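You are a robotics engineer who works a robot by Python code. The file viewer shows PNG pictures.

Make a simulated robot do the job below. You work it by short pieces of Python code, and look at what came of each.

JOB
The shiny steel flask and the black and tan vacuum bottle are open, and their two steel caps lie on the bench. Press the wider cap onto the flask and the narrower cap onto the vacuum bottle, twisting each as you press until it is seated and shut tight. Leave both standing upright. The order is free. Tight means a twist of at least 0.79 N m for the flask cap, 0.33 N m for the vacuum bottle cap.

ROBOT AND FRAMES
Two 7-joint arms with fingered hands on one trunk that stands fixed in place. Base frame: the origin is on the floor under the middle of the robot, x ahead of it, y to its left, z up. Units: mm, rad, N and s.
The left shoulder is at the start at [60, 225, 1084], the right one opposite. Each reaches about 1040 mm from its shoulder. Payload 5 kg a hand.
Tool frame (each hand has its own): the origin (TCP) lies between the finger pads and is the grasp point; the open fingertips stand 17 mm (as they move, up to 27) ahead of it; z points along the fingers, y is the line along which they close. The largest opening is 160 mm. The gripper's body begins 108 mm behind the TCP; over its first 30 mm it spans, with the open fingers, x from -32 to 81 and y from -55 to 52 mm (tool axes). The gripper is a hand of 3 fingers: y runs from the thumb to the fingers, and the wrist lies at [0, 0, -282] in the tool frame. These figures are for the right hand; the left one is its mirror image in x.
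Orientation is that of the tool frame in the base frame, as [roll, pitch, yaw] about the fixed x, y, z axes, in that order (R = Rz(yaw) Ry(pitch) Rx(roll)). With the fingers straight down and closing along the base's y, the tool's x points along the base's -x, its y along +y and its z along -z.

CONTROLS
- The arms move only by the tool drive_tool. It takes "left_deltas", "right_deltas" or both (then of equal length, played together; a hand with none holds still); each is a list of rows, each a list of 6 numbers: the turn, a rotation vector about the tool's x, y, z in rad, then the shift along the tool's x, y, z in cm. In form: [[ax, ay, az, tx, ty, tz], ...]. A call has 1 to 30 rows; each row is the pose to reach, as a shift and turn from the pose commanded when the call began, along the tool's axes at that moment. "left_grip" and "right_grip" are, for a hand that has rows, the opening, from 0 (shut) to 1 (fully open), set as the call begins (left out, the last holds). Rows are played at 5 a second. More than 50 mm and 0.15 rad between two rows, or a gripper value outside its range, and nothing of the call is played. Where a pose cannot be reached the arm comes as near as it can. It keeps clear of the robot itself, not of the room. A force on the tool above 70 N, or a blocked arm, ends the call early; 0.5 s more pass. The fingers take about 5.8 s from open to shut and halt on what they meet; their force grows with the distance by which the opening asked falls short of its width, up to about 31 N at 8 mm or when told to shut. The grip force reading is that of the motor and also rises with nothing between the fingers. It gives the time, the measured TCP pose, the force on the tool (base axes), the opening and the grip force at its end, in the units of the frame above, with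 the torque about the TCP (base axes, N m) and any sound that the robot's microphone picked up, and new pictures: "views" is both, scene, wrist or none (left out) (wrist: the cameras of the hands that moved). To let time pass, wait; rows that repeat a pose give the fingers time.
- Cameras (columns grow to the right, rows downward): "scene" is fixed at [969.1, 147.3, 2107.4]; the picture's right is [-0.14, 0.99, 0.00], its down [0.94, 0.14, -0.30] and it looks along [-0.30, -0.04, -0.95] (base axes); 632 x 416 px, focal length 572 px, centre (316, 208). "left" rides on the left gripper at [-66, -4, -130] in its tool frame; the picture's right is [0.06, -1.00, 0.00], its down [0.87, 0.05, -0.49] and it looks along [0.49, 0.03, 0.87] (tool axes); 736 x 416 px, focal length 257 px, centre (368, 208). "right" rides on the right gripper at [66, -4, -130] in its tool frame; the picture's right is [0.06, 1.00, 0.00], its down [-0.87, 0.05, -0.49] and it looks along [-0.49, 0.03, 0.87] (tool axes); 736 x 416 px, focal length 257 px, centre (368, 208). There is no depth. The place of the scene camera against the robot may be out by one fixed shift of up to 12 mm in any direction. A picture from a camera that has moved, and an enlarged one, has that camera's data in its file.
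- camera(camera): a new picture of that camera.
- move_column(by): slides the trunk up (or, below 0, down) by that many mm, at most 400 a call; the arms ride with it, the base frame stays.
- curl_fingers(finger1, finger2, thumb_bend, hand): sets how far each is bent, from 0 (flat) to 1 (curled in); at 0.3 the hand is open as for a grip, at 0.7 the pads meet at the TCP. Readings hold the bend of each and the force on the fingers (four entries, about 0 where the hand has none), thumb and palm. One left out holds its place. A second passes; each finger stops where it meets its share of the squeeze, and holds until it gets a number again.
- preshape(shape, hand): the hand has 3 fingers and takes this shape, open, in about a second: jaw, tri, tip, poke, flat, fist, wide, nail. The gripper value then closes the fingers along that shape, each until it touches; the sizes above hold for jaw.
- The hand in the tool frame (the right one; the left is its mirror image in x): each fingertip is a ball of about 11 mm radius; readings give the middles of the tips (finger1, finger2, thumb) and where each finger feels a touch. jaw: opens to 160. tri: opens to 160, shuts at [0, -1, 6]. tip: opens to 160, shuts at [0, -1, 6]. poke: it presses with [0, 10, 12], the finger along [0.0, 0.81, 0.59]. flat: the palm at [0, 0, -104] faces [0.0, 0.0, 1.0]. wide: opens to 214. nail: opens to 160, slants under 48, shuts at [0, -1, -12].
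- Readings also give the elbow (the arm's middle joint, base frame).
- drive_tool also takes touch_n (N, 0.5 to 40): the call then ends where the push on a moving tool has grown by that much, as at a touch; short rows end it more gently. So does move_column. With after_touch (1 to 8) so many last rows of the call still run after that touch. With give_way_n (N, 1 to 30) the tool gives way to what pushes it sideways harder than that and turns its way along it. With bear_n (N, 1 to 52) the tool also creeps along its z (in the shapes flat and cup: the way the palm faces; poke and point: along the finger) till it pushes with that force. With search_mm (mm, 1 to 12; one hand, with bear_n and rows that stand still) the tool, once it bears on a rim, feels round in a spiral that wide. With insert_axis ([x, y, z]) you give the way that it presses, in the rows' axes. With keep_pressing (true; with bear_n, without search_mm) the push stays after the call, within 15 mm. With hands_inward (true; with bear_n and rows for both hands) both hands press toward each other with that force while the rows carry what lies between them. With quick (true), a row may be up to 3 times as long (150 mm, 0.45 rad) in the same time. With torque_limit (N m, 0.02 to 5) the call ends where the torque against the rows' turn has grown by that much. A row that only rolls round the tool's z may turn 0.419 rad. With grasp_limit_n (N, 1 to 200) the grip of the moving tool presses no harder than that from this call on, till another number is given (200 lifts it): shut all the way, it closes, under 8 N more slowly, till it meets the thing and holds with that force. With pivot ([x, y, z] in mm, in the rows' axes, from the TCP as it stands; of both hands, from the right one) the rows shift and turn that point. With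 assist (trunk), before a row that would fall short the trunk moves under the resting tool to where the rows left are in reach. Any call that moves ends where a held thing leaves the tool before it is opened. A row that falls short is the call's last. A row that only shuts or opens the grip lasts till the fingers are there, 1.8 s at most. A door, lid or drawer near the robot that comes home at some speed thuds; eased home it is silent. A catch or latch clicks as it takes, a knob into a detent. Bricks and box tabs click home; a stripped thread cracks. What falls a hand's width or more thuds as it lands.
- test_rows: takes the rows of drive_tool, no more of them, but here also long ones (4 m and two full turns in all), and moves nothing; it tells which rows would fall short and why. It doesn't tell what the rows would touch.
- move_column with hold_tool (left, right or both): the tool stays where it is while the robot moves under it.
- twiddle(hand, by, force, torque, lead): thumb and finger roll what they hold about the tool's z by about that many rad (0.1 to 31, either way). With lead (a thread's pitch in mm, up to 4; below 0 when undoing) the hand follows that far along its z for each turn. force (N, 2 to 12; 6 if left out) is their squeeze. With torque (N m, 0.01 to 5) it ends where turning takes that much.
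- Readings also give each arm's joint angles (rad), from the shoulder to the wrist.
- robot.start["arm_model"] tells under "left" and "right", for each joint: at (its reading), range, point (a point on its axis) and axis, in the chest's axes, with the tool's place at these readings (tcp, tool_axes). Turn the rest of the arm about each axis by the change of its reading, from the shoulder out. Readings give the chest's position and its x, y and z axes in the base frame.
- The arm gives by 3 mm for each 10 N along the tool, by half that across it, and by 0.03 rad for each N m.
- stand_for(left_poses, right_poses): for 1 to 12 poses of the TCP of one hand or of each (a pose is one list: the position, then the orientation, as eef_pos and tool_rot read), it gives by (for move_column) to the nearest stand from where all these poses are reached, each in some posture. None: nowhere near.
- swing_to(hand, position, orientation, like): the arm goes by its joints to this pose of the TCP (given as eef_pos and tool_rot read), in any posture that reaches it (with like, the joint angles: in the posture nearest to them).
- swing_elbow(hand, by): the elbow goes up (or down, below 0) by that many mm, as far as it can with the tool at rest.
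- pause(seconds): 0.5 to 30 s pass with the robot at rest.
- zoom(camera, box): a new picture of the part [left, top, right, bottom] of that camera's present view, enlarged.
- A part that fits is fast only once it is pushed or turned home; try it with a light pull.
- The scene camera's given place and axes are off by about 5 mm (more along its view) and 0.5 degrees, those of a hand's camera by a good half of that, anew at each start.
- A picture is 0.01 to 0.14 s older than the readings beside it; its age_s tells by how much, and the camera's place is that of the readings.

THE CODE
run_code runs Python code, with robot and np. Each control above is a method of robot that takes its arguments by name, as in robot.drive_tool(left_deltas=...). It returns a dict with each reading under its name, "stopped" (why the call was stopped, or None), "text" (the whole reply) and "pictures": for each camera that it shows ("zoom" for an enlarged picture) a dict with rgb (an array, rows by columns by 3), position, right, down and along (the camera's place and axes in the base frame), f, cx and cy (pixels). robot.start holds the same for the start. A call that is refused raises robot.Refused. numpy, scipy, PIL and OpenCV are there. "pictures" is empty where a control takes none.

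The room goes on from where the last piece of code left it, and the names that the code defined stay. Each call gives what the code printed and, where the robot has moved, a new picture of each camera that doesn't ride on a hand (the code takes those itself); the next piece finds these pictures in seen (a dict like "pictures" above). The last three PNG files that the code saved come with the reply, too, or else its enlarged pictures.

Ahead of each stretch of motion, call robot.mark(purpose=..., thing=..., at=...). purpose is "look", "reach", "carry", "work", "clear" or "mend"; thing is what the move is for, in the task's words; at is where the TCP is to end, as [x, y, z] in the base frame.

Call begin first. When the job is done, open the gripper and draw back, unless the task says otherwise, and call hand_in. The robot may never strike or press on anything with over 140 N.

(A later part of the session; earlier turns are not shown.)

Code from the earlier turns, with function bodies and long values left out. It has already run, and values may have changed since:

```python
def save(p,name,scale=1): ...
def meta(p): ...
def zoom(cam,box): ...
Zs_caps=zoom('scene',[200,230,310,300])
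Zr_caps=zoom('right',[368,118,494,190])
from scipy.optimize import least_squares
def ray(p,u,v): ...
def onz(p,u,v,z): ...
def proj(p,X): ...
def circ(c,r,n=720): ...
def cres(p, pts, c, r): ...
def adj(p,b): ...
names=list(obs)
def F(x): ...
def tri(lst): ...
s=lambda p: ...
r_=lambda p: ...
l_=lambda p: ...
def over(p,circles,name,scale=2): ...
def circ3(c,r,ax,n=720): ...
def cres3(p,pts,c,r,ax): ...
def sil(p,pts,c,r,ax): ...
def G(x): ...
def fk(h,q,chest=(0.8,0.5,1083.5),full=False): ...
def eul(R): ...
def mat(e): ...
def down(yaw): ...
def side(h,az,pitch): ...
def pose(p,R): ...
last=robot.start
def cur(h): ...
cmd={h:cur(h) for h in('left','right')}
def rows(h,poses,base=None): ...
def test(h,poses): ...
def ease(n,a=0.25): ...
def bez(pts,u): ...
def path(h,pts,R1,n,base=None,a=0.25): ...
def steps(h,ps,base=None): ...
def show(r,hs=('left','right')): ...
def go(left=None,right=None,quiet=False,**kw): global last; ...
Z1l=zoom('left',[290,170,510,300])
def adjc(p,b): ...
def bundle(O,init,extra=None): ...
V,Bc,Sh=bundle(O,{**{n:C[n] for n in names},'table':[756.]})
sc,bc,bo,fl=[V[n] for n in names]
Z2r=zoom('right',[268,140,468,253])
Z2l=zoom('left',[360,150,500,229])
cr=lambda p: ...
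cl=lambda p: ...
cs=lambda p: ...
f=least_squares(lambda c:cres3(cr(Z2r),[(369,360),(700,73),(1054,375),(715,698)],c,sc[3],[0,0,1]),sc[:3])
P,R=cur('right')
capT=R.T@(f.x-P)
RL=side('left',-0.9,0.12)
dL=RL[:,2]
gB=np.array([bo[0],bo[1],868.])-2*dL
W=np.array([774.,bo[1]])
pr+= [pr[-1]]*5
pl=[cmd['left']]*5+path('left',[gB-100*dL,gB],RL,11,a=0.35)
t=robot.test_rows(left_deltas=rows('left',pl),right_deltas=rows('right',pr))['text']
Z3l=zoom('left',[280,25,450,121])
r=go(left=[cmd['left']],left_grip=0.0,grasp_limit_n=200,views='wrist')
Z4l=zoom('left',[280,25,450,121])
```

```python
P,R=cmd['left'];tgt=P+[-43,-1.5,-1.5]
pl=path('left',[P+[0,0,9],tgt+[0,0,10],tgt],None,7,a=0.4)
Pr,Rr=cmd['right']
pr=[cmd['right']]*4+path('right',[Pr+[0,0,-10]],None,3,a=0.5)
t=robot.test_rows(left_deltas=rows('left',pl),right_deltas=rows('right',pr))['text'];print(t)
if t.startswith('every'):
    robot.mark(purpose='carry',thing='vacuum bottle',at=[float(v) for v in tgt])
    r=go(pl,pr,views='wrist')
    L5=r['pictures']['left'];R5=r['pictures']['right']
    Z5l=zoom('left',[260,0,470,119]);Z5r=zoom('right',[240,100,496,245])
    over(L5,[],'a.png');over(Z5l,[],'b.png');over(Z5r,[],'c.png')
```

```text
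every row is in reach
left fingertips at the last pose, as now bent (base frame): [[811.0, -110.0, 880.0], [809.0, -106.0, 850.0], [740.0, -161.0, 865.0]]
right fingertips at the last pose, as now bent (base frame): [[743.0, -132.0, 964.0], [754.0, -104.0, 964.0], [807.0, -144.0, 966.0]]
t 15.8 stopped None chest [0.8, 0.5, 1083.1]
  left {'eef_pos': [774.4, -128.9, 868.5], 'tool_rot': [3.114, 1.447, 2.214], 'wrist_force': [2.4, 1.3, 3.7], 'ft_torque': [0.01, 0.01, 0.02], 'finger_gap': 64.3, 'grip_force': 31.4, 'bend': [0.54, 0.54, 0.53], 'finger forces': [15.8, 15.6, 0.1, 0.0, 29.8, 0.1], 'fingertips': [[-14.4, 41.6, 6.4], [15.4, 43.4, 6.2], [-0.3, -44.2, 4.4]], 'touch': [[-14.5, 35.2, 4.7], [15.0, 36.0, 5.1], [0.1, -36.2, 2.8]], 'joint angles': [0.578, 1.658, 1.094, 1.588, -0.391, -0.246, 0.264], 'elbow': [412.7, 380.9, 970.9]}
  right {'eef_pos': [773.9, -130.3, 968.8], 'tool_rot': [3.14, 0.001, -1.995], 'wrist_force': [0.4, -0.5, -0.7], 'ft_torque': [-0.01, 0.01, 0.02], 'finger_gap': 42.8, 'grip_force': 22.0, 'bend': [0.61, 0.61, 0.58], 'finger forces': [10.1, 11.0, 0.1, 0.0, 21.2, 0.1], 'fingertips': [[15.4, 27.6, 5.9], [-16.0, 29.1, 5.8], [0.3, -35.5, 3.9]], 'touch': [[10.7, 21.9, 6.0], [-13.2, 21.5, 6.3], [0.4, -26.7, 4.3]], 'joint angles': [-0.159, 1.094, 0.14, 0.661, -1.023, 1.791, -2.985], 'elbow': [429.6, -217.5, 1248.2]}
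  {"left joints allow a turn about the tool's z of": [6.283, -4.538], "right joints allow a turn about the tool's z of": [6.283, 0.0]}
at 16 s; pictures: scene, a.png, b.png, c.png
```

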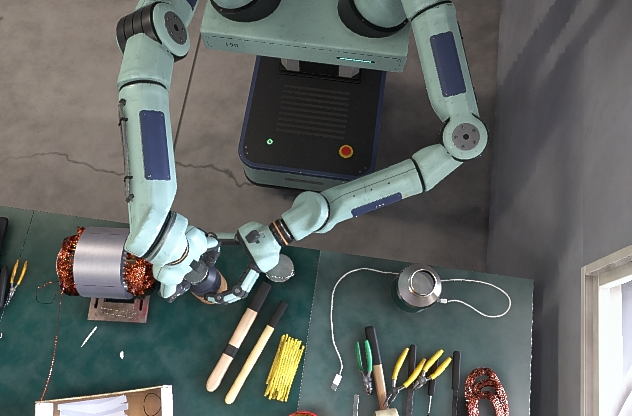

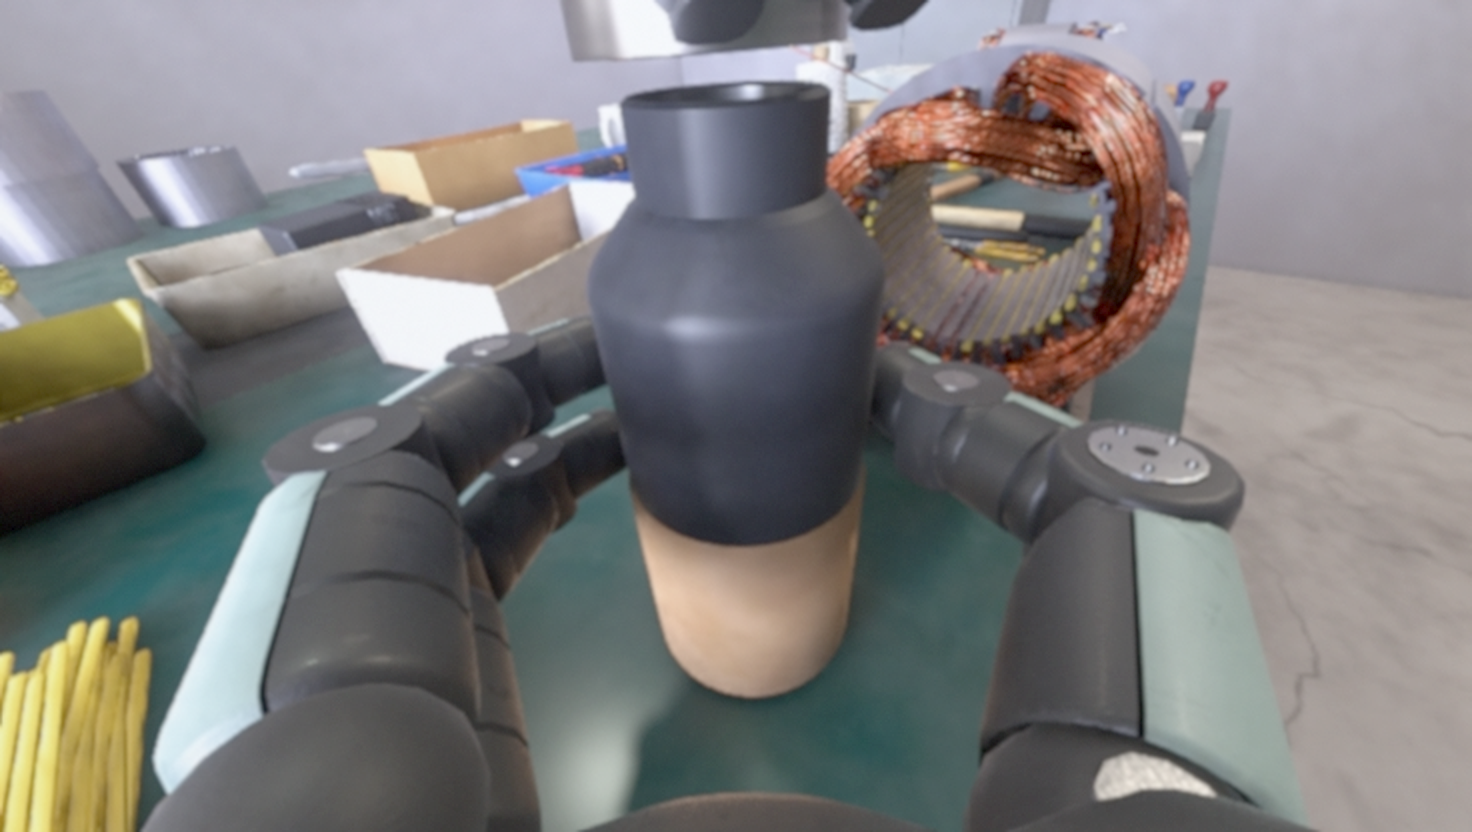

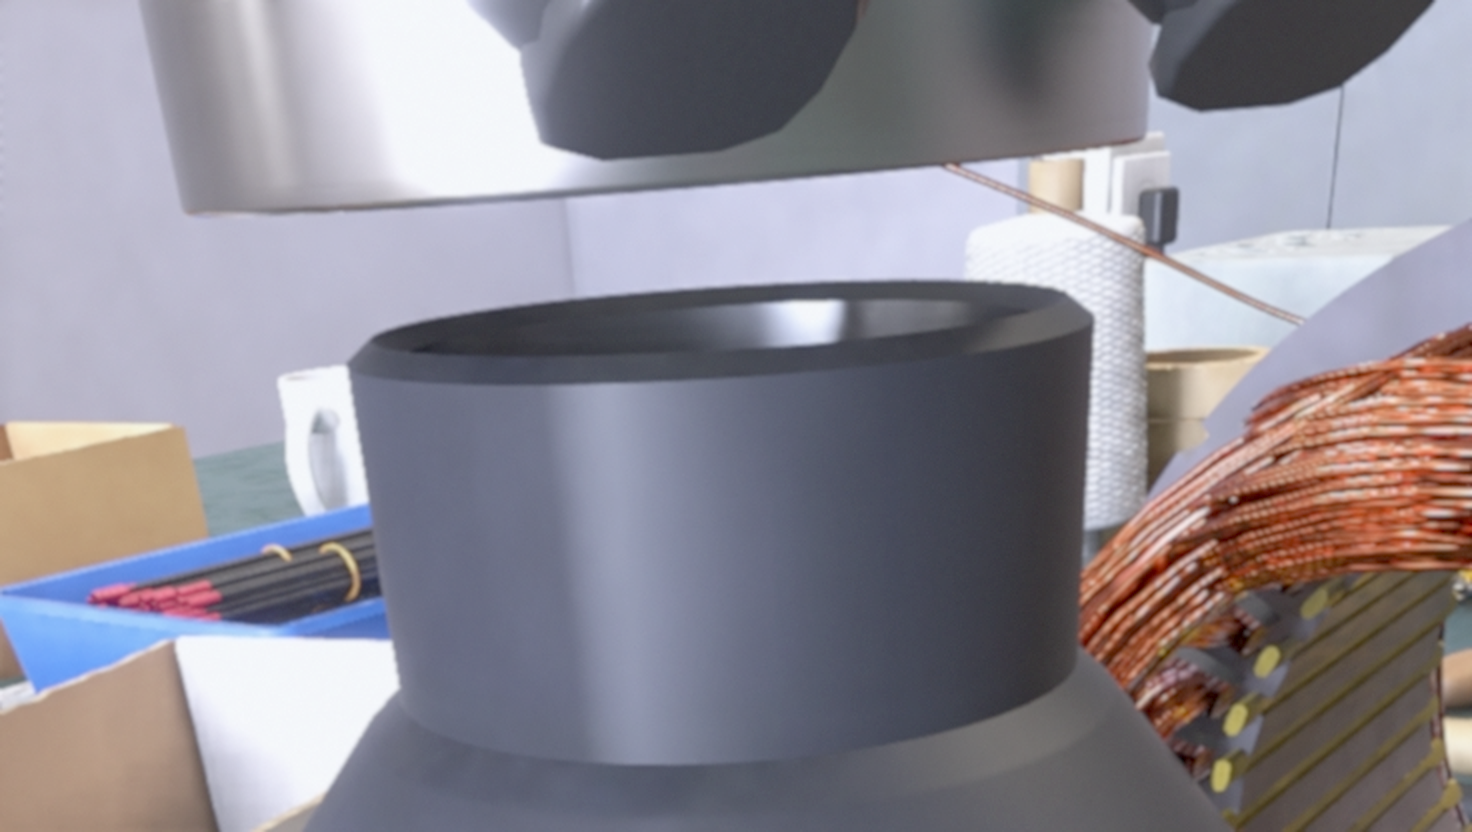

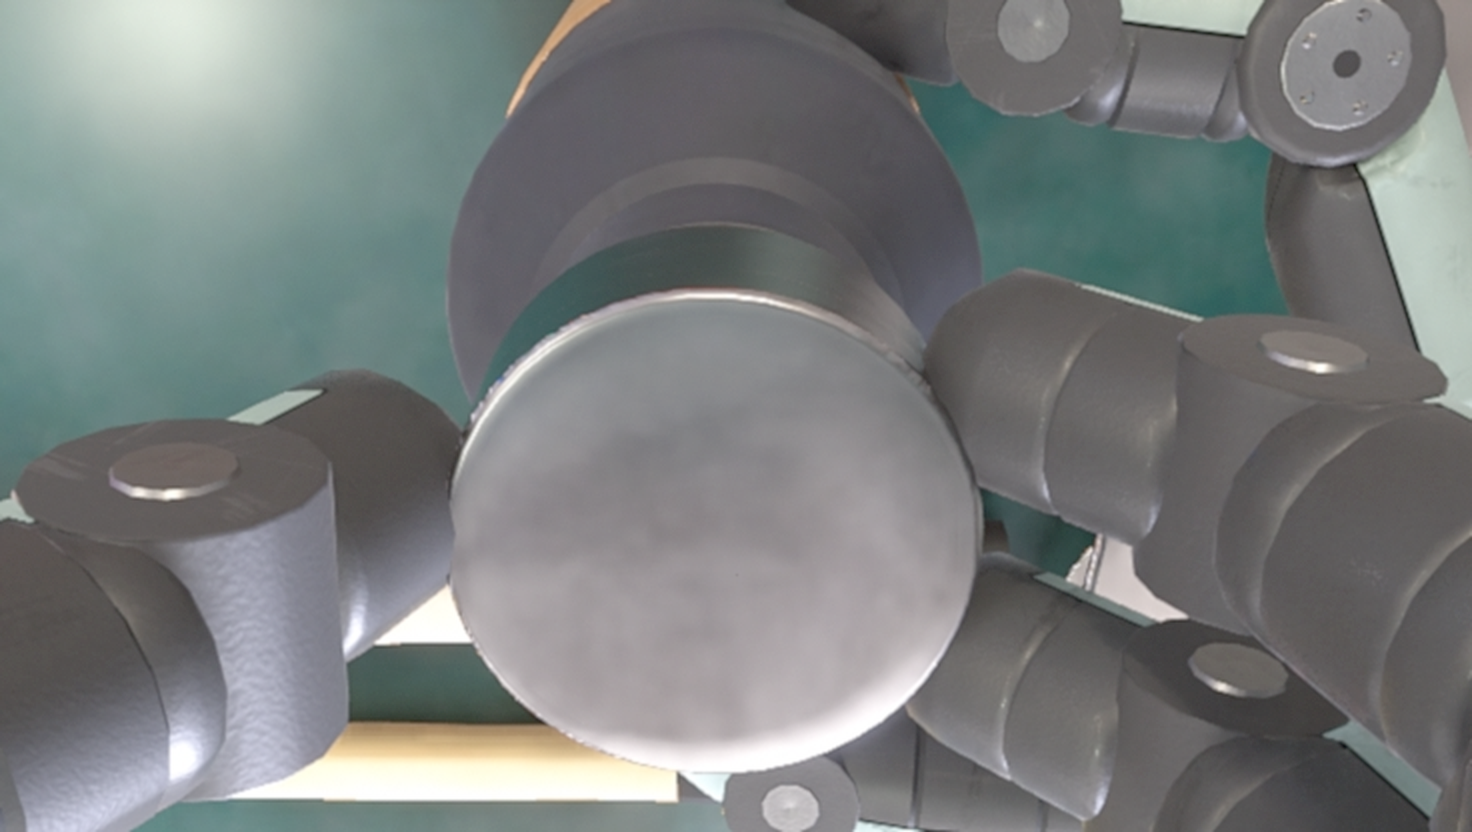

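```python
up=[0,0,1.]
fn=least_squares(lambda c:cres3(cl(Z5l),[(349,366),(1093,318),(600,383),(900,363)],c,bo[3],up),[774,-130,941.]);print('neck L',fn.x,fn.fun)
fc=least_squares(lambda c:sil(cl(Z5l),[(141,2),(181,200),(1147,125)],[c[0],c[1],950],sc[3],up),[774,-130.]);print('cap L',fc.x,fc.fun)
fz=least_squares(lambda z:cres3(cl(Z5l),[(450,203),(850,170)],[fc.x[0],fc.x[1],z[0]],sc[3],up),[949.5]);print('cap bottom',fz.x,fz.fun)
fr=least_squares(lambda c:cres3(cr(Z5r),[(449,520),(715,287),(983,520),(718,772)],c,sc[3],up),[774,-130,969.]);print('cap R',fr.x,fr.fun)
fs=least_squares(lambda c:cres3(cr(Z5r),[(446,290),(983,270),(718,30)],[c[0],c[1],906],c[2],up),[774,-130,35.5]);print('shoulder R',fs.x,fs.fun)
fb=least_squares(lambda c:cres3(cl(Z5l),[(399,695),(1077,655),(680,765),(950,728)],c,bo[3],up),[774,-130,923.]);print('neck base L',fb.x,fb.fun)
fb2=least_squares(lambda c:cres3(cr(Z5r),[(718,183),(600,222),(835,222)],[c[0],c[1],fb.x[2]],bo[3],up),[774,-130.]);print('neck base R',fb2.x,fb2.fun)
fo=least_squares(lambda c:cres3(cl(L5),[(752,697),(665,640),(845,625)],[c[0],c[1],764],c[2],up),[774,-130.,37]);print('base L',fo.x,fo.fun)
```

```text
neck L [ 773.622 -130.677  940.988] [ 0.008 -0.016 -0.142  0.161]
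cap L [ 776.074 -129.906] [-0.033  0.033 -0.   ]
cap bottom [948.683] [ 0.046 -0.045]
cap R [ 772.798 -128.611  968.766] [-0.149  0.158 -0.15   0.175]
shoulder R [ 772.485 -131.838   35.641] [ 0. -0. -0.]
neck base L [ 773.798 -130.392  923.312] [-0.003  0.005  0.028 -0.031]
neck base R [ 771.736 -132.144] [-0.333  0.216  0.222]
base L [ 777.419 -131.717   37.593] [ 0.  0. -0.]
at 16 s; pictures: none, as the robot has not moved
```

```python
Pr,Rr=cmd['right'];c0=np.array([773.9-1.1,-130.3-2.5]);print(Pr)
pr=[([c0[0],c0[1],z],Rr) for z in(967,964,961,958,955,952,949,946,943)]
robot.mark(purpose='carry',thing='narrower cap',at=[float(c0[0]),float(c0[1]),948.])
r=go(right=pr,touch_n=4,views='wrist')
Z6l=zoom('left',[260,0,470,119]);Z6r=zoom('right',[240,100,496,245])
over(Z6l,[],'b.png');over(Z6r,[],'c.png')
```

```text
[ 774.    -130.251  970.   ]
t 18.3 stopped stopped in row 9 (right hand): the force on the tool changed by as much as was asked; the commanded pose now lies on the row's line, as far along as the tool got chest [0.8, 0.4, 1082.9]
  left {'eef_pos': [774.7, -128.6, 868.4], 'tool_rot': [-3.118, 1.447, 2.264], 'wrist_force': [1.4, -0.2, 0.6], 'ft_torque': [-0.04, 0.06, -0.01], 'finger_gap': 64.3, 'grip_force': 30.8, 'bend': [0.54, 0.54, 0.53], 'finger forces': [15.7, 15.2, 0.0, 0.1, 30.0, 0.1], 'fingertips': [[-14.4, 41.6, 6.4], [15.4, 43.4, 6.2], [-0.3, -44.2, 4.4]], 'touch': [[-15.8, 34.1, 4.0], [15.5, 35.3, 5.6], [-0.1, -36.4, 2.6]], 'joint angles': [0.578, 1.658, 1.096, 1.587, -0.389, -0.243, 0.265], 'elbow': [414.3, 385.4, 971.7]}
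  right {'eef_pos': [774.3, -132.1, 947.1], 'tool_rot': [3.14, 0.003, -1.995], 'wrist_force': [-0.2, 0.1, 1.5], 'ft_torque': [0.01, 0.02, 0.0], 'finger_gap': 43.3, 'grip_force': 22.1, 'bend': [0.61, 0.61, 0.58], 'finger forces': [10.5, 11.1, 0.0, 0.1, 21.9, 0.1], 'fingertips': [[15.4, 27.6, 5.9], [-16.0, 29.1, 5.8], [0.3, -35.5, 3.9]], 'touch': [[11.5, 22.9, 6.3], [-12.4, 22.3, 5.7], [1.5, -26.6, 4.2]], 'joint angles': [-0.138, 1.094, 0.152, 0.719, -1.004, 1.716, -2.936], 'elbow': [431.1, -222.1, 1244.7]}
  {"right joints allow a turn about the tool's z of": [6.283, 0.0], 'stopped in row 9 (right hand)': "the force on the tool changed by as much as was asked; the commanded pose now lies on the row's line, as far along as the tool got"}
at 18 s; pictures: scene, b.png, c.png
```

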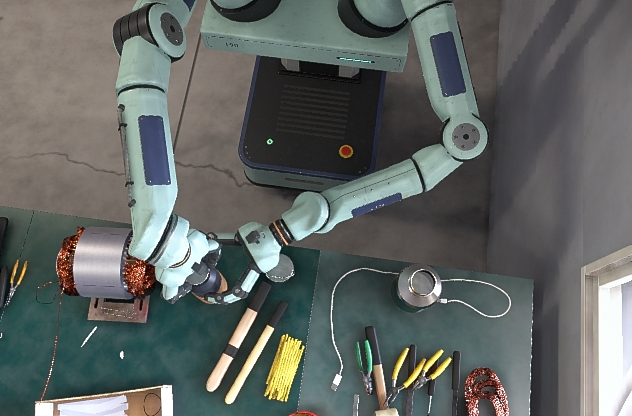

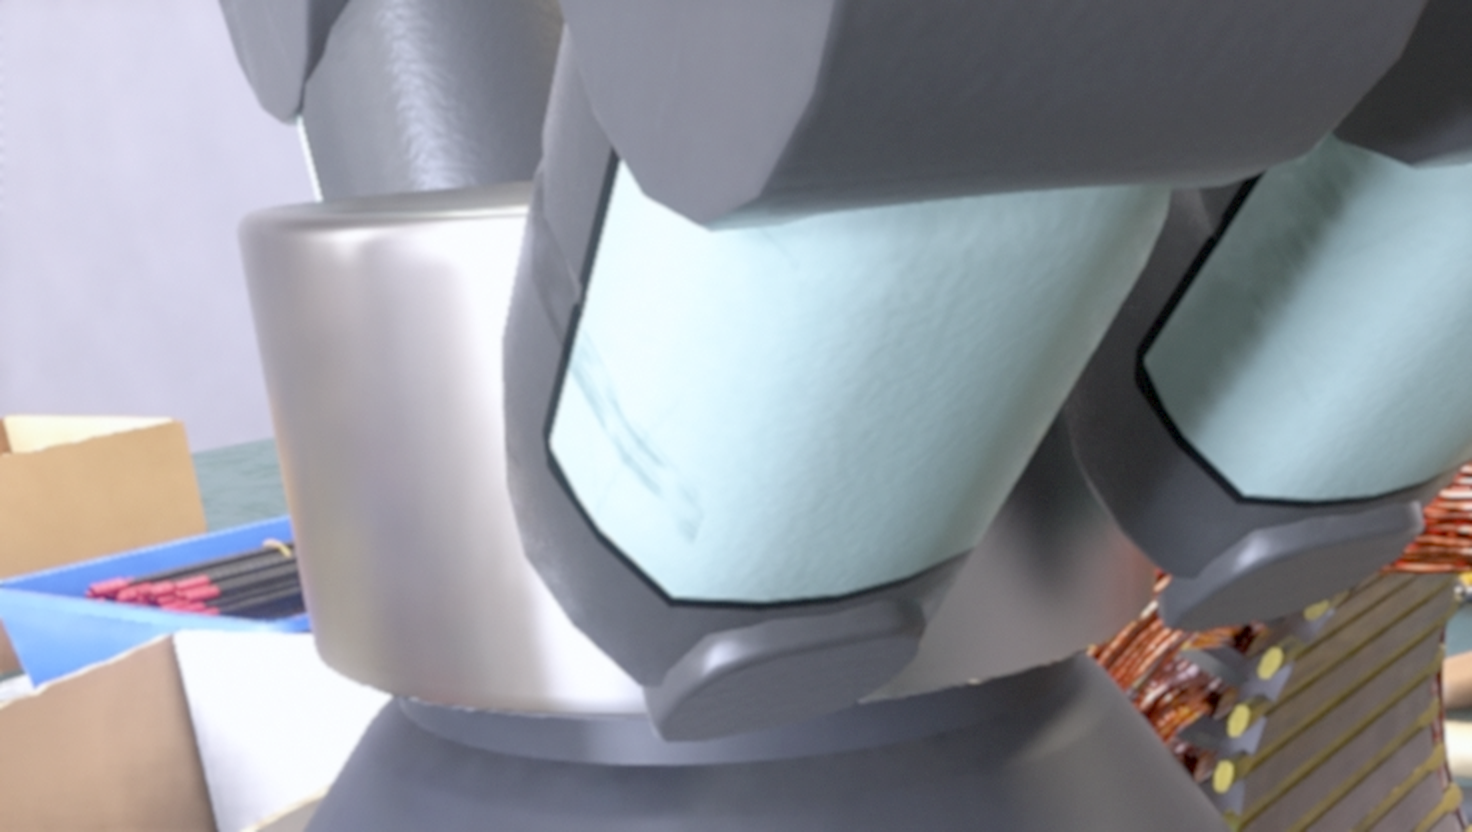

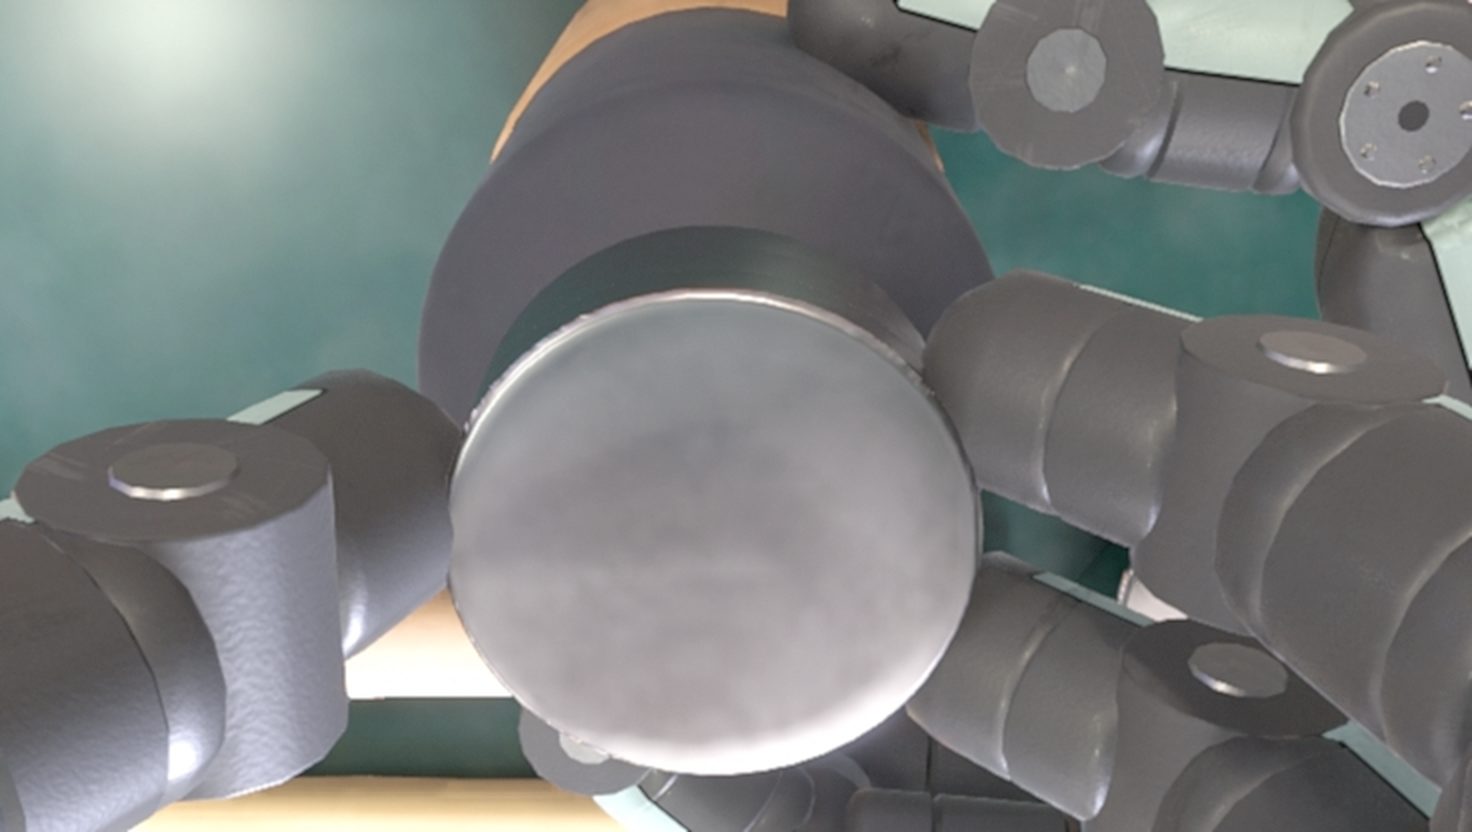

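```python
def twist(h,step,n,**kw):
    global last
    r=robot.drive_tool(**{h+'_deltas':[[0,0,float(step*(i+1)),0,0,0] for i in range(n)]},**kw);last=r;cmd[h]=cur(h);show(r);return r
print(robot.test_rows(right_deltas=[[0,0,0.17*(i+1),0,0,0] for i in range(30)])['text'])
robot.mark(purpose='work',thing='narrower cap',at=last['right_eef_pos'])
r=twist('right',0.17,30,bear_n=8,torque_limit=0.22,keep_pressing=True,views='wrist')
Z7l=zoom('left',[260,0,470,119]);Z7r=zoom('right',[240,100,496,245])
over(r['pictures']['left'],[],'a.png');over(Z7l,[],'b.png');over(Z7r,[],'c.png')
```

```text
every row is in reach
right fingertips at the last pose, as now bent (base frame): [[764.0, -162.0, 940.0], [742.0, -141.0, 940.0], [800.0, -107.0, 942.0]]
t 24.9 stopped None chest [0.6, 0.4, 1083.0]
  left {'eef_pos': [774.1, -128.4, 868.3], 'tool_rot': [-3.114, 1.449, 2.269], 'wrist_force': [-1.7, 0.4, -0.1], 'ft_torque': [-0.04, 0.1, -0.05], 'finger_gap': 64.3, 'grip_force': 30.7, 'bend': [0.55, 0.54, 0.53], 'finger forces': [15.9, 15.1, 0.1, 0.0, 31.5, 0.0], 'fingertips': [[-14.4, 41.6, 6.4], [15.4, 43.4, 6.2], [-0.3, -44.0, 3.9]], 'touch': [[-15.0, 33.8, 4.2], [14.8, 35.4, 5.1], [0.0, -36.0, 3.1]], 'joint angles': [0.579, 1.658, 1.096, 1.588, -0.389, -0.243, 0.265], 'elbow': [412.5, 384.4, 965.7]}
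  right {'eef_pos': [773.7, -131.7, 943.1], 'tool_rot': [3.141, -0.002, -0.808], 'wrist_force': [2.8, -1.2, 7.7], 'still pressing with': 8, 'ft_torque': [0.0, 0.03, 0.06], 'finger_gap': 43.1, 'grip_force': 22.0, 'bend': [0.62, 0.61, 0.58], 'finger forces': [11.6, 11.0, 0.1, 0.0, 23.0, 0.0], 'fingertips': [[15.4, 27.6, 5.9], [-16.0, 29.1, 5.8], [0.3, -35.5, 3.9]], 'touch': [[10.5, 23.1, 5.4], [-13.3, 22.4, 5.8], [1.8, -27.1, 3.8]], 'joint angles': [-0.386, 1.152, -0.628, 0.726, -0.283, 1.658, 1.923], 'elbow': [420.3, -156.8, 1254.5]}
  {"right joints allow a turn about the tool's z of": [1.571, -5.236]}
Traceback (most recent call last):
  File "code20", line 9, in <module>
    over(r['pictures']['left'],[],'a.png');over(Z7l,[],'b.png');over(Z7r,[],'c.png')
         ~~~~~~~~~~~~~^^^^^^^^
KeyError: 'left'
at 25 s; pictures: scene, 070_zoom.png, 071_zoom.png
```

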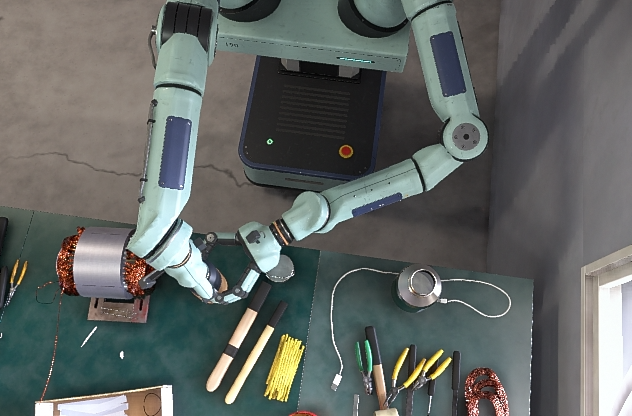

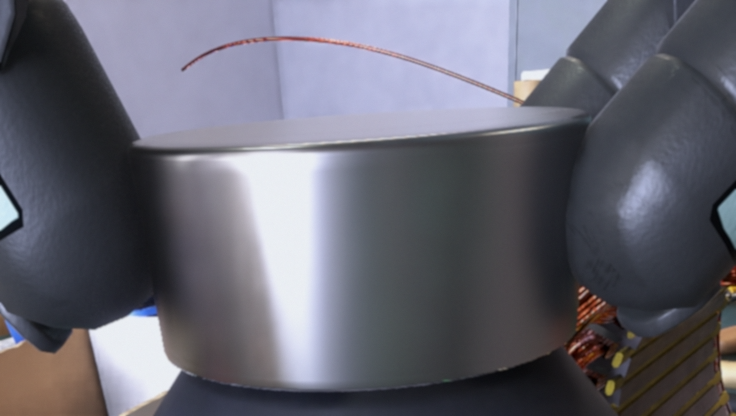

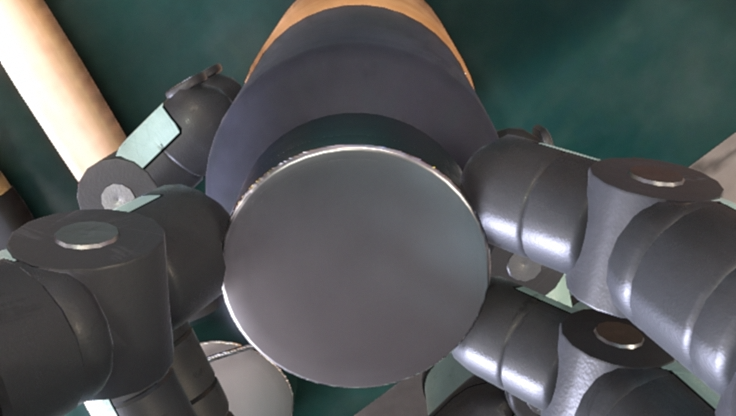

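```python
r=twist('right',0.05,26,bear_n=8,torque_limit=0.4,keep_pressing=True)
Z8l=zoom('left',[260,0,470,119]);Z8r=zoom('right',[240,100,496,245])
over(Z8l,[],'b.png');over(Z8r,[],'c.png')
```

```text
t 31.5 stopped stopped in row 23 (right hand): the torque grew by the amount asked; the commanded pose is now the measured one chest [0.7, 0.4, 1082.9]
  left {'eef_pos': [774.5, -129.4, 868.1], 'tool_rot': [-3.105, 1.445, 2.255], 'wrist_force': [1.4, -1.1, 0.2], 'ft_torque': [0.0, 0.03, -0.18], 'finger_gap': 63.5, 'grip_force': 31.5, 'bend': [0.55, 0.54, 0.53], 'finger forces': [15.3, 15.0, 0.0, 0.0, 28.5, 0.1], 'fingertips': [[-15.3, 41.3, 5.7], [15.4, 43.4, 6.2], [-0.3, -43.7, 3.3]], 'touch': [[-14.9, 34.3, 4.2], [14.8, 35.2, 5.4], [-0.3, -35.8, 2.5]], 'joint angles': [0.579, 1.663, 1.105, 1.571, -0.41, -0.199, 0.257], 'elbow': [410.8, 386.1, 968.5]}
  right {'eef_pos': [773.0, -131.3, 942.2], 'tool_rot': [3.139, 0.006, -1.905], 'wrist_force': [-0.9, 0.3, 0.9], 'ft_torque': [0.03, 0.02, 0.15], 'finger_gap': 43.1, 'grip_force': 21.6, 'bend': [0.62, 0.61, 0.58], 'finger forces': [12.5, 11.5, 0.1, 0.1, 22.0, 0.1], 'fingertips': [[15.4, 27.6, 5.9], [-16.0, 29.1, 5.8], [0.3, -35.5, 3.9]], 'touch': [[10.8, 22.7, 5.5], [-12.7, 22.3, 6.0], [0.3, -27.1, 4.2]], 'joint angles': [-0.445, 1.192, -0.845, 0.74, -0.079, 1.684, 2.93], 'elbow': [418.1, -133.5, 1247.5]}
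  {"right joints allow a turn about the tool's z of": [0.524, -6.283], 'stopped in row 23 (right hand)': 'the torque grew by the amount asked; the commanded pose is now the measured one'}
at 32 s; pictures: scene, b.png, c.png
```

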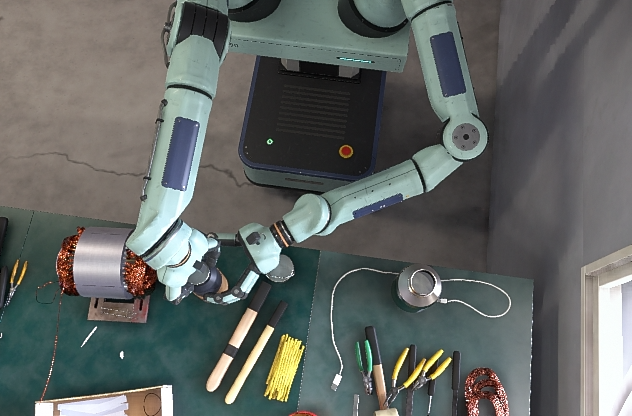

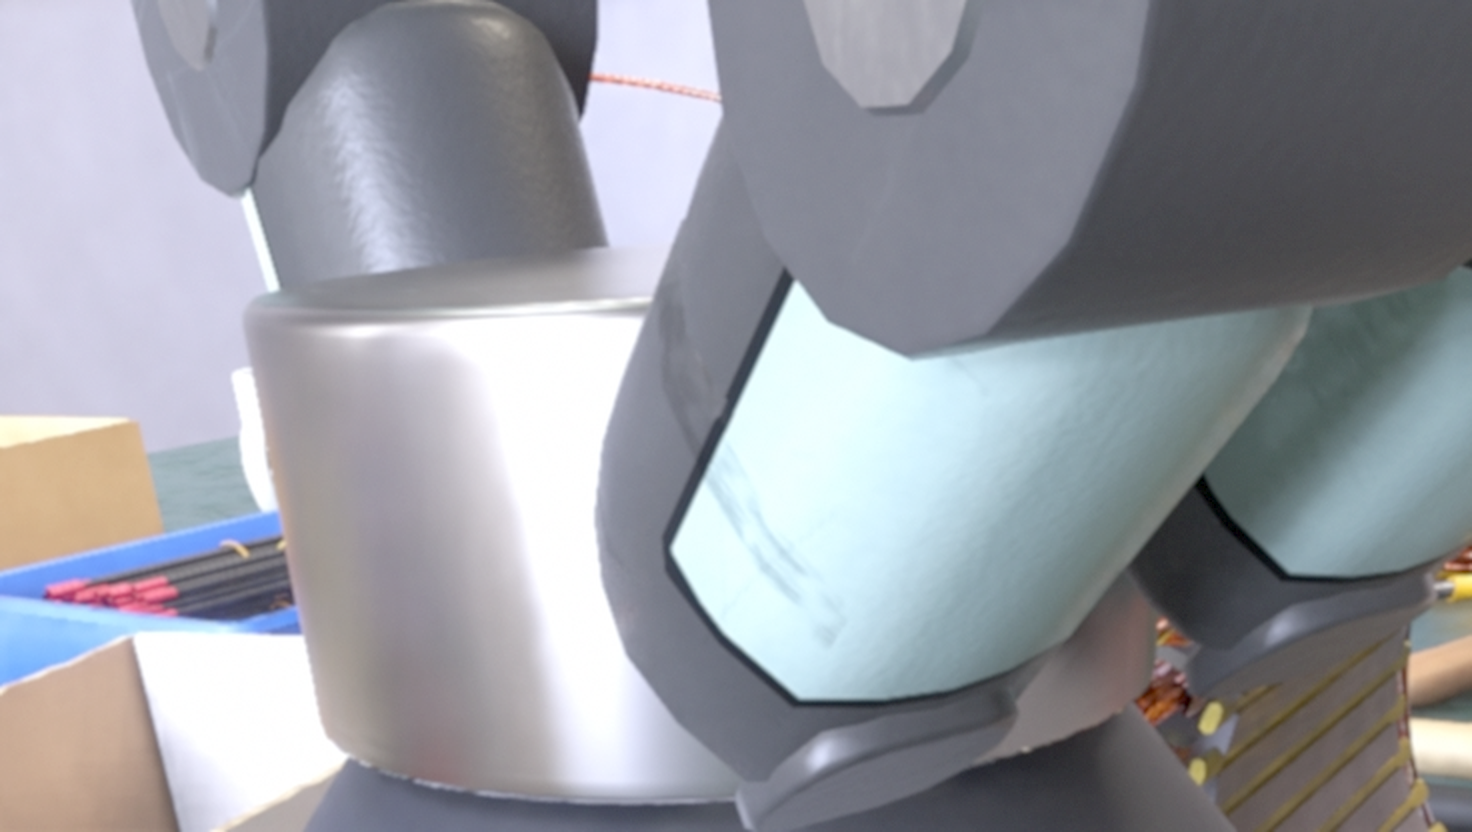

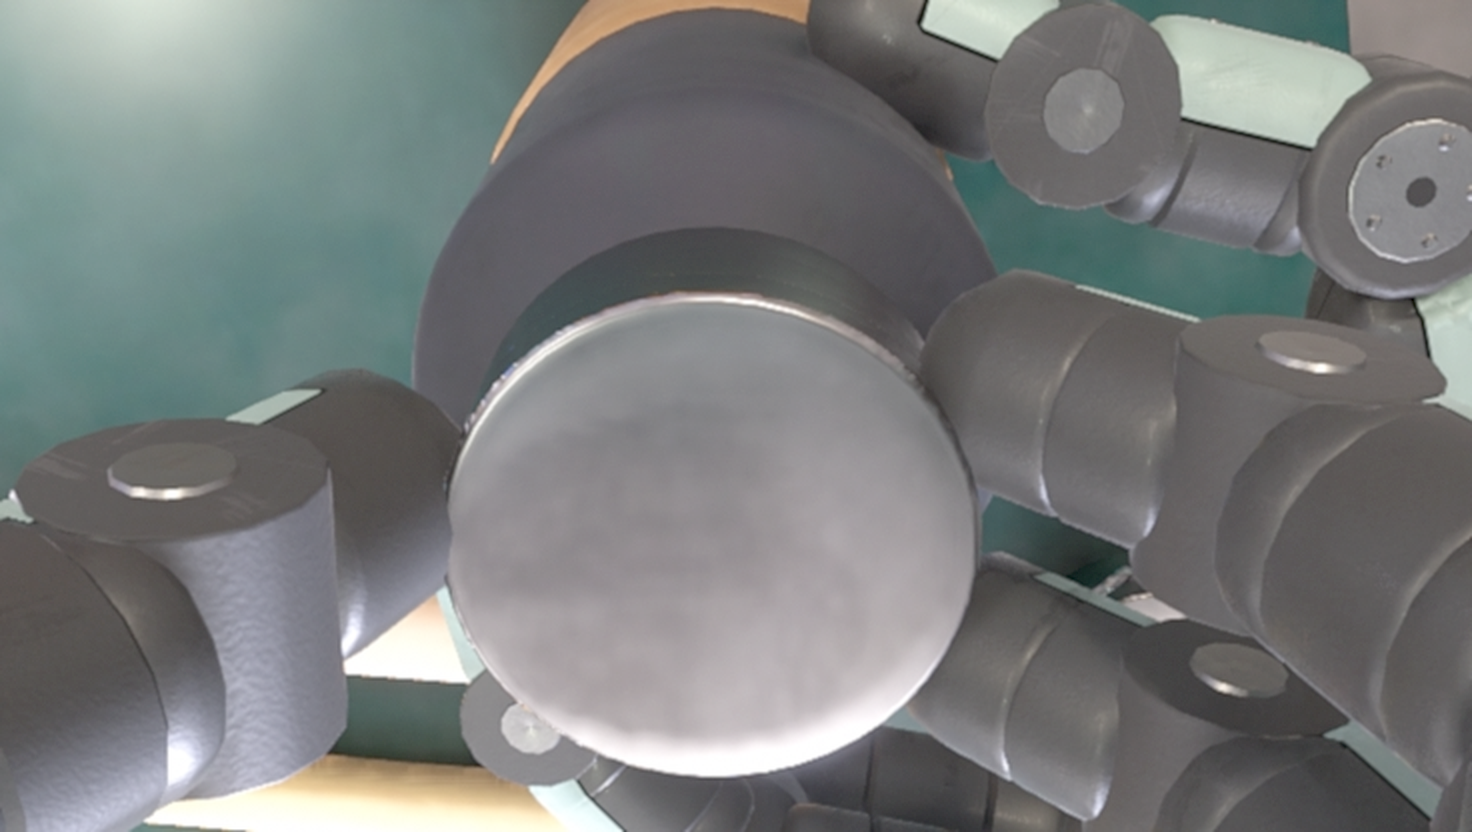

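```python
r=robot.drive_tool(right_deltas=[[0,0,a,0,0,0] for a in(0.012,0.024,0.035)],bear_n=8,torque_limit=0.5,keep_pressing=True);last=r;cmd['right']=cur('right');show(r)
```

```text
t 32.5 stopped None chest [0.5, 0.5, 1083.0]
  left {'eef_pos': [774.3, -129.3, 868.0], 'tool_rot': [-3.112, 1.447, 2.248], 'wrist_force': [2.5, 0.7, -1.2], 'ft_torque': [-0.01, -0.03, -0.38], 'finger_gap': 63.5, 'grip_force': 31.4, 'bend': [0.55, 0.54, 0.53], 'finger forces': [15.9, 15.4, 0.0, 0.0, 27.9, 0.0], 'fingertips': [[-15.3, 41.6, 6.3], [15.4, 43.4, 6.2], [-0.3, -43.7, 3.3]], 'touch': [[-14.9, 33.5, 3.7], [15.2, 35.1, 4.5], [-0.5, -35.0, 3.3]], 'joint angles': [0.581, 1.663, 1.107, 1.569, -0.414, -0.194, 0.255], 'elbow': [410.8, 386.1, 968.5]}
  right {'eef_pos': [772.7, -131.2, 941.8], 'tool_rot': [3.14, 0.008, -1.934], 'wrist_force': [-1.3, -0.8, 7.2], 'still pressing with': 8, 'ft_torque': [0.03, 0.04, 0.37], 'finger_gap': 43.2, 'grip_force': 21.6, 'bend': [0.62, 0.61, 0.58], 'finger forces': [13.6, 12.1, 0.0, 0.0, 22.2, 0.0], 'fingertips': [[15.4, 27.6, 5.9], [-16.0, 29.1, 5.8], [0.3, -35.5, 3.9]], 'touch': [[11.4, 22.8, 6.3], [-13.4, 21.8, 6.1], [-0.6, -26.7, 3.9]], 'joint angles': [-0.447, 1.192, -0.85, 0.747, -0.07, 1.677, 2.958], 'elbow': [418.1, -137.9, 1252.4]}
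  {"right joints allow a turn about the tool's z of": [0.524, -6.283]}
at 33 s; pictures: scene
```

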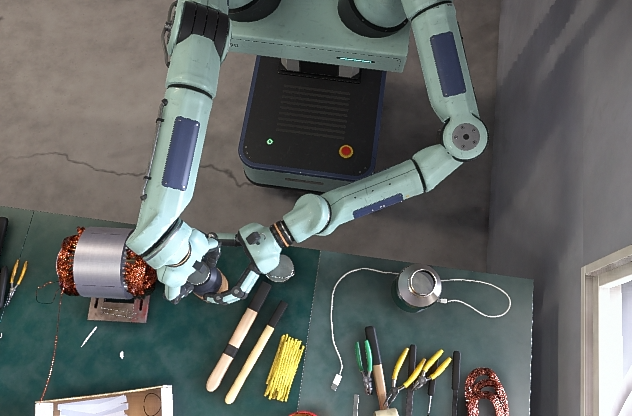

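```python
r=robot.drive_tool(right_deltas=[[0,0,a,0,0,0] for a in(0.012,0.024,0.035)],bear_n=8,torque_limit=0.25,keep_pressing=True);last=r;cmd['right']=cur('right');show(r)
```

```text
t 33.4 stopped None chest [0.5, 0.4, 1083.0]
  left {'eef_pos': [774.5, -129.4, 868.1], 'tool_rot': [-3.11, 1.447, 2.247], 'wrist_force': [1.7, 1.3, -1.5], 'ft_torque': [0.0, 0.06, -0.45], 'finger_gap': 63.4, 'grip_force': 31.0, 'bend': [0.55, 0.54, 0.53], 'finger forces': [16.3, 15.7, 0.0, 0.1, 27.5, 0.0], 'fingertips': [[-15.3, 41.6, 6.3], [15.4, 43.4, 6.2], [-0.3, -43.7, 3.3]], 'touch': [[-15.4, 34.4, 4.5], [15.0, 34.5, 4.7], [0.0, -35.5, 3.4]], 'joint angles': [0.581, 1.665, 1.107, 1.567, -0.415, -0.187, 0.255], 'elbow': [410.7, 388.3, 967.4]}
  right {'eef_pos': [773.0, -131.1, 941.8], 'tool_rot': [3.139, 0.011, -1.967], 'wrist_force': [-3.6, 0.8, 6.9], 'still pressing with': 8, 'ft_torque': [0.0, 0.06, 0.48], 'finger_gap': 43.2, 'grip_force': 21.9, 'bend': [0.62, 0.61, 0.58], 'finger forces': [14.2, 12.9, 0.0, 0.0, 20.7, 0.0], 'fingertips': [[15.4, 27.6, 5.9], [-14.6, 30.5, 6.3], [0.3, -35.5, 3.9]], 'touch': [[11.5, 22.0, 6.2], [-13.2, 21.7, 6.2], [-1.0, -27.6, 4.2]], 'joint angles': [-0.449, 1.196, -0.855, 0.744, -0.065, 1.681, 2.986], 'elbow': [415.9, -135.0, 1247.0]}
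  {"right joints allow a turn about the tool's z of": [0.349, -6.283]}
at 33 s; pictures: scene
```

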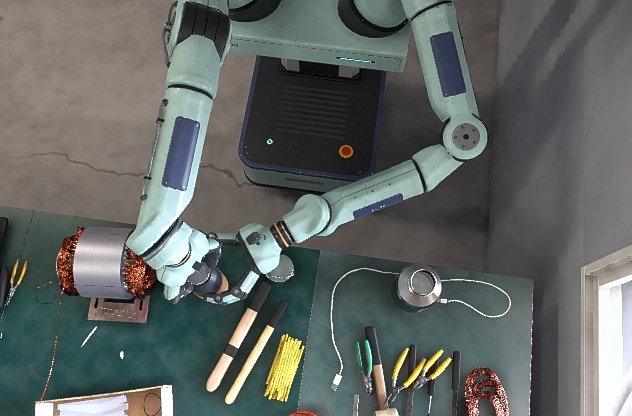

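```python
print('handle corner +y',tri([(cs(Zs_caps),(833,662)),(cr(Zr_caps),(955,700)),(cl(Z1l),(357,432))]))
print('handle corner -y',tri([(cs(Zs_caps),(712,600)),(cr(Zr_caps),(804,630)),(cl(Z1l),(483,358))]))
print('handle top mid',tri([(cs(Zs_caps),(772,625)),(cr(Zr_caps),(875,683)),(cl(Z1l),(412,372))]))
print('bail',tri([(cs(Zs_caps),(975,566)),(cr(Zr_caps),(1178,637))]),bc)
Pl,Rl=cmd['left']
def ori(h,az,pitch): return side(h,az,min(pitch,np.pi/2-1e-6))
for yaw in(1.57,1.7,1.8,1.9):
    ps=[(Pl-80*dL,Rl),([690,-20,900],ori('left',-0.3,0.8)),([700,10,880],ori('left',0.6,1.3)),([708,21,840],down(yaw)),([708,21,781],down(yaw))]
    print(yaw,robot.test_rows(left_deltas=rows('left',ps),right_deltas=rows('right',[([773,-131,1010],down(1.2))]+[([660,-220,1050],down(2.))]*4))['text'])
```

```text
handle corner +y (array([751.591,  11.453, 770.376]), [np.float64(0.2), np.float64(0.5), np.float64(0.6)])
handle corner -y (array([742.336, -15.947, 770.242]), [np.float64(0.8), np.float64(1.5), np.float64(1.2)])
handle top mid (array([747.814,  -2.729, 775.322]), [np.float64(1.5), np.float64(1.5), np.float64(1.0)])
bail (array([731.309,  38.8  , 789.122]), [np.float64(0.2), np.float64(0.2)]) [707.608  20.587 779.725  34.099]
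1.57 every row is in reach
left fingertips at the last pose, as now bent (base frame): [[668.0, 38.0, 776.0], [667.0, 8.0, 776.0], [754.0, 22.0, 778.0]]
right fingertips at the last pose, as now bent (base frame): [[639.0, -243.0, 1041.0], [625.0, -216.0, 1041.0], [692.0, -203.0, 1043.0]]
1.7 every row is in reach
left fingertips at the last pose, as now bent (base frame): [[667.0, 33.0, 776.0], [669.0, 3.0, 776.0], [754.0, 28.0, 778.0]]
right fingertips at the last pose, as now bent (base frame): [[639.0, -243.0, 1041.0], [625.0, -216.0, 1041.0], [692.0, -203.0, 1043.0]]
1.8 every row is in reach
left fingertips at the last pose, as now bent (base frame): [[666.0, 28.0, 776.0], [671.0, -1.0, 776.0], [753.0, 32.0, 778.0]]
right fingertips at the last pose, as now bent (base frame): [[639.0, -243.0, 1041.0], [625.0, -216.0, 1041.0], [692.0, -203.0, 1043.0]]
1.9 every row is in reach
left fingertips at the last pose, as now bent (base frame): [[666.0, 24.0, 776.0], [674.0, -5.0, 776.0], [752.0, 36.0, 778.0]]
right fingertips at the last pose, as now bent (base frame): [[639.0, -243.0, 1041.0], [625.0, -216.0, 1041.0], [692.0, -203.0, 1043.0]]
at 33 s; pictures: scene
```

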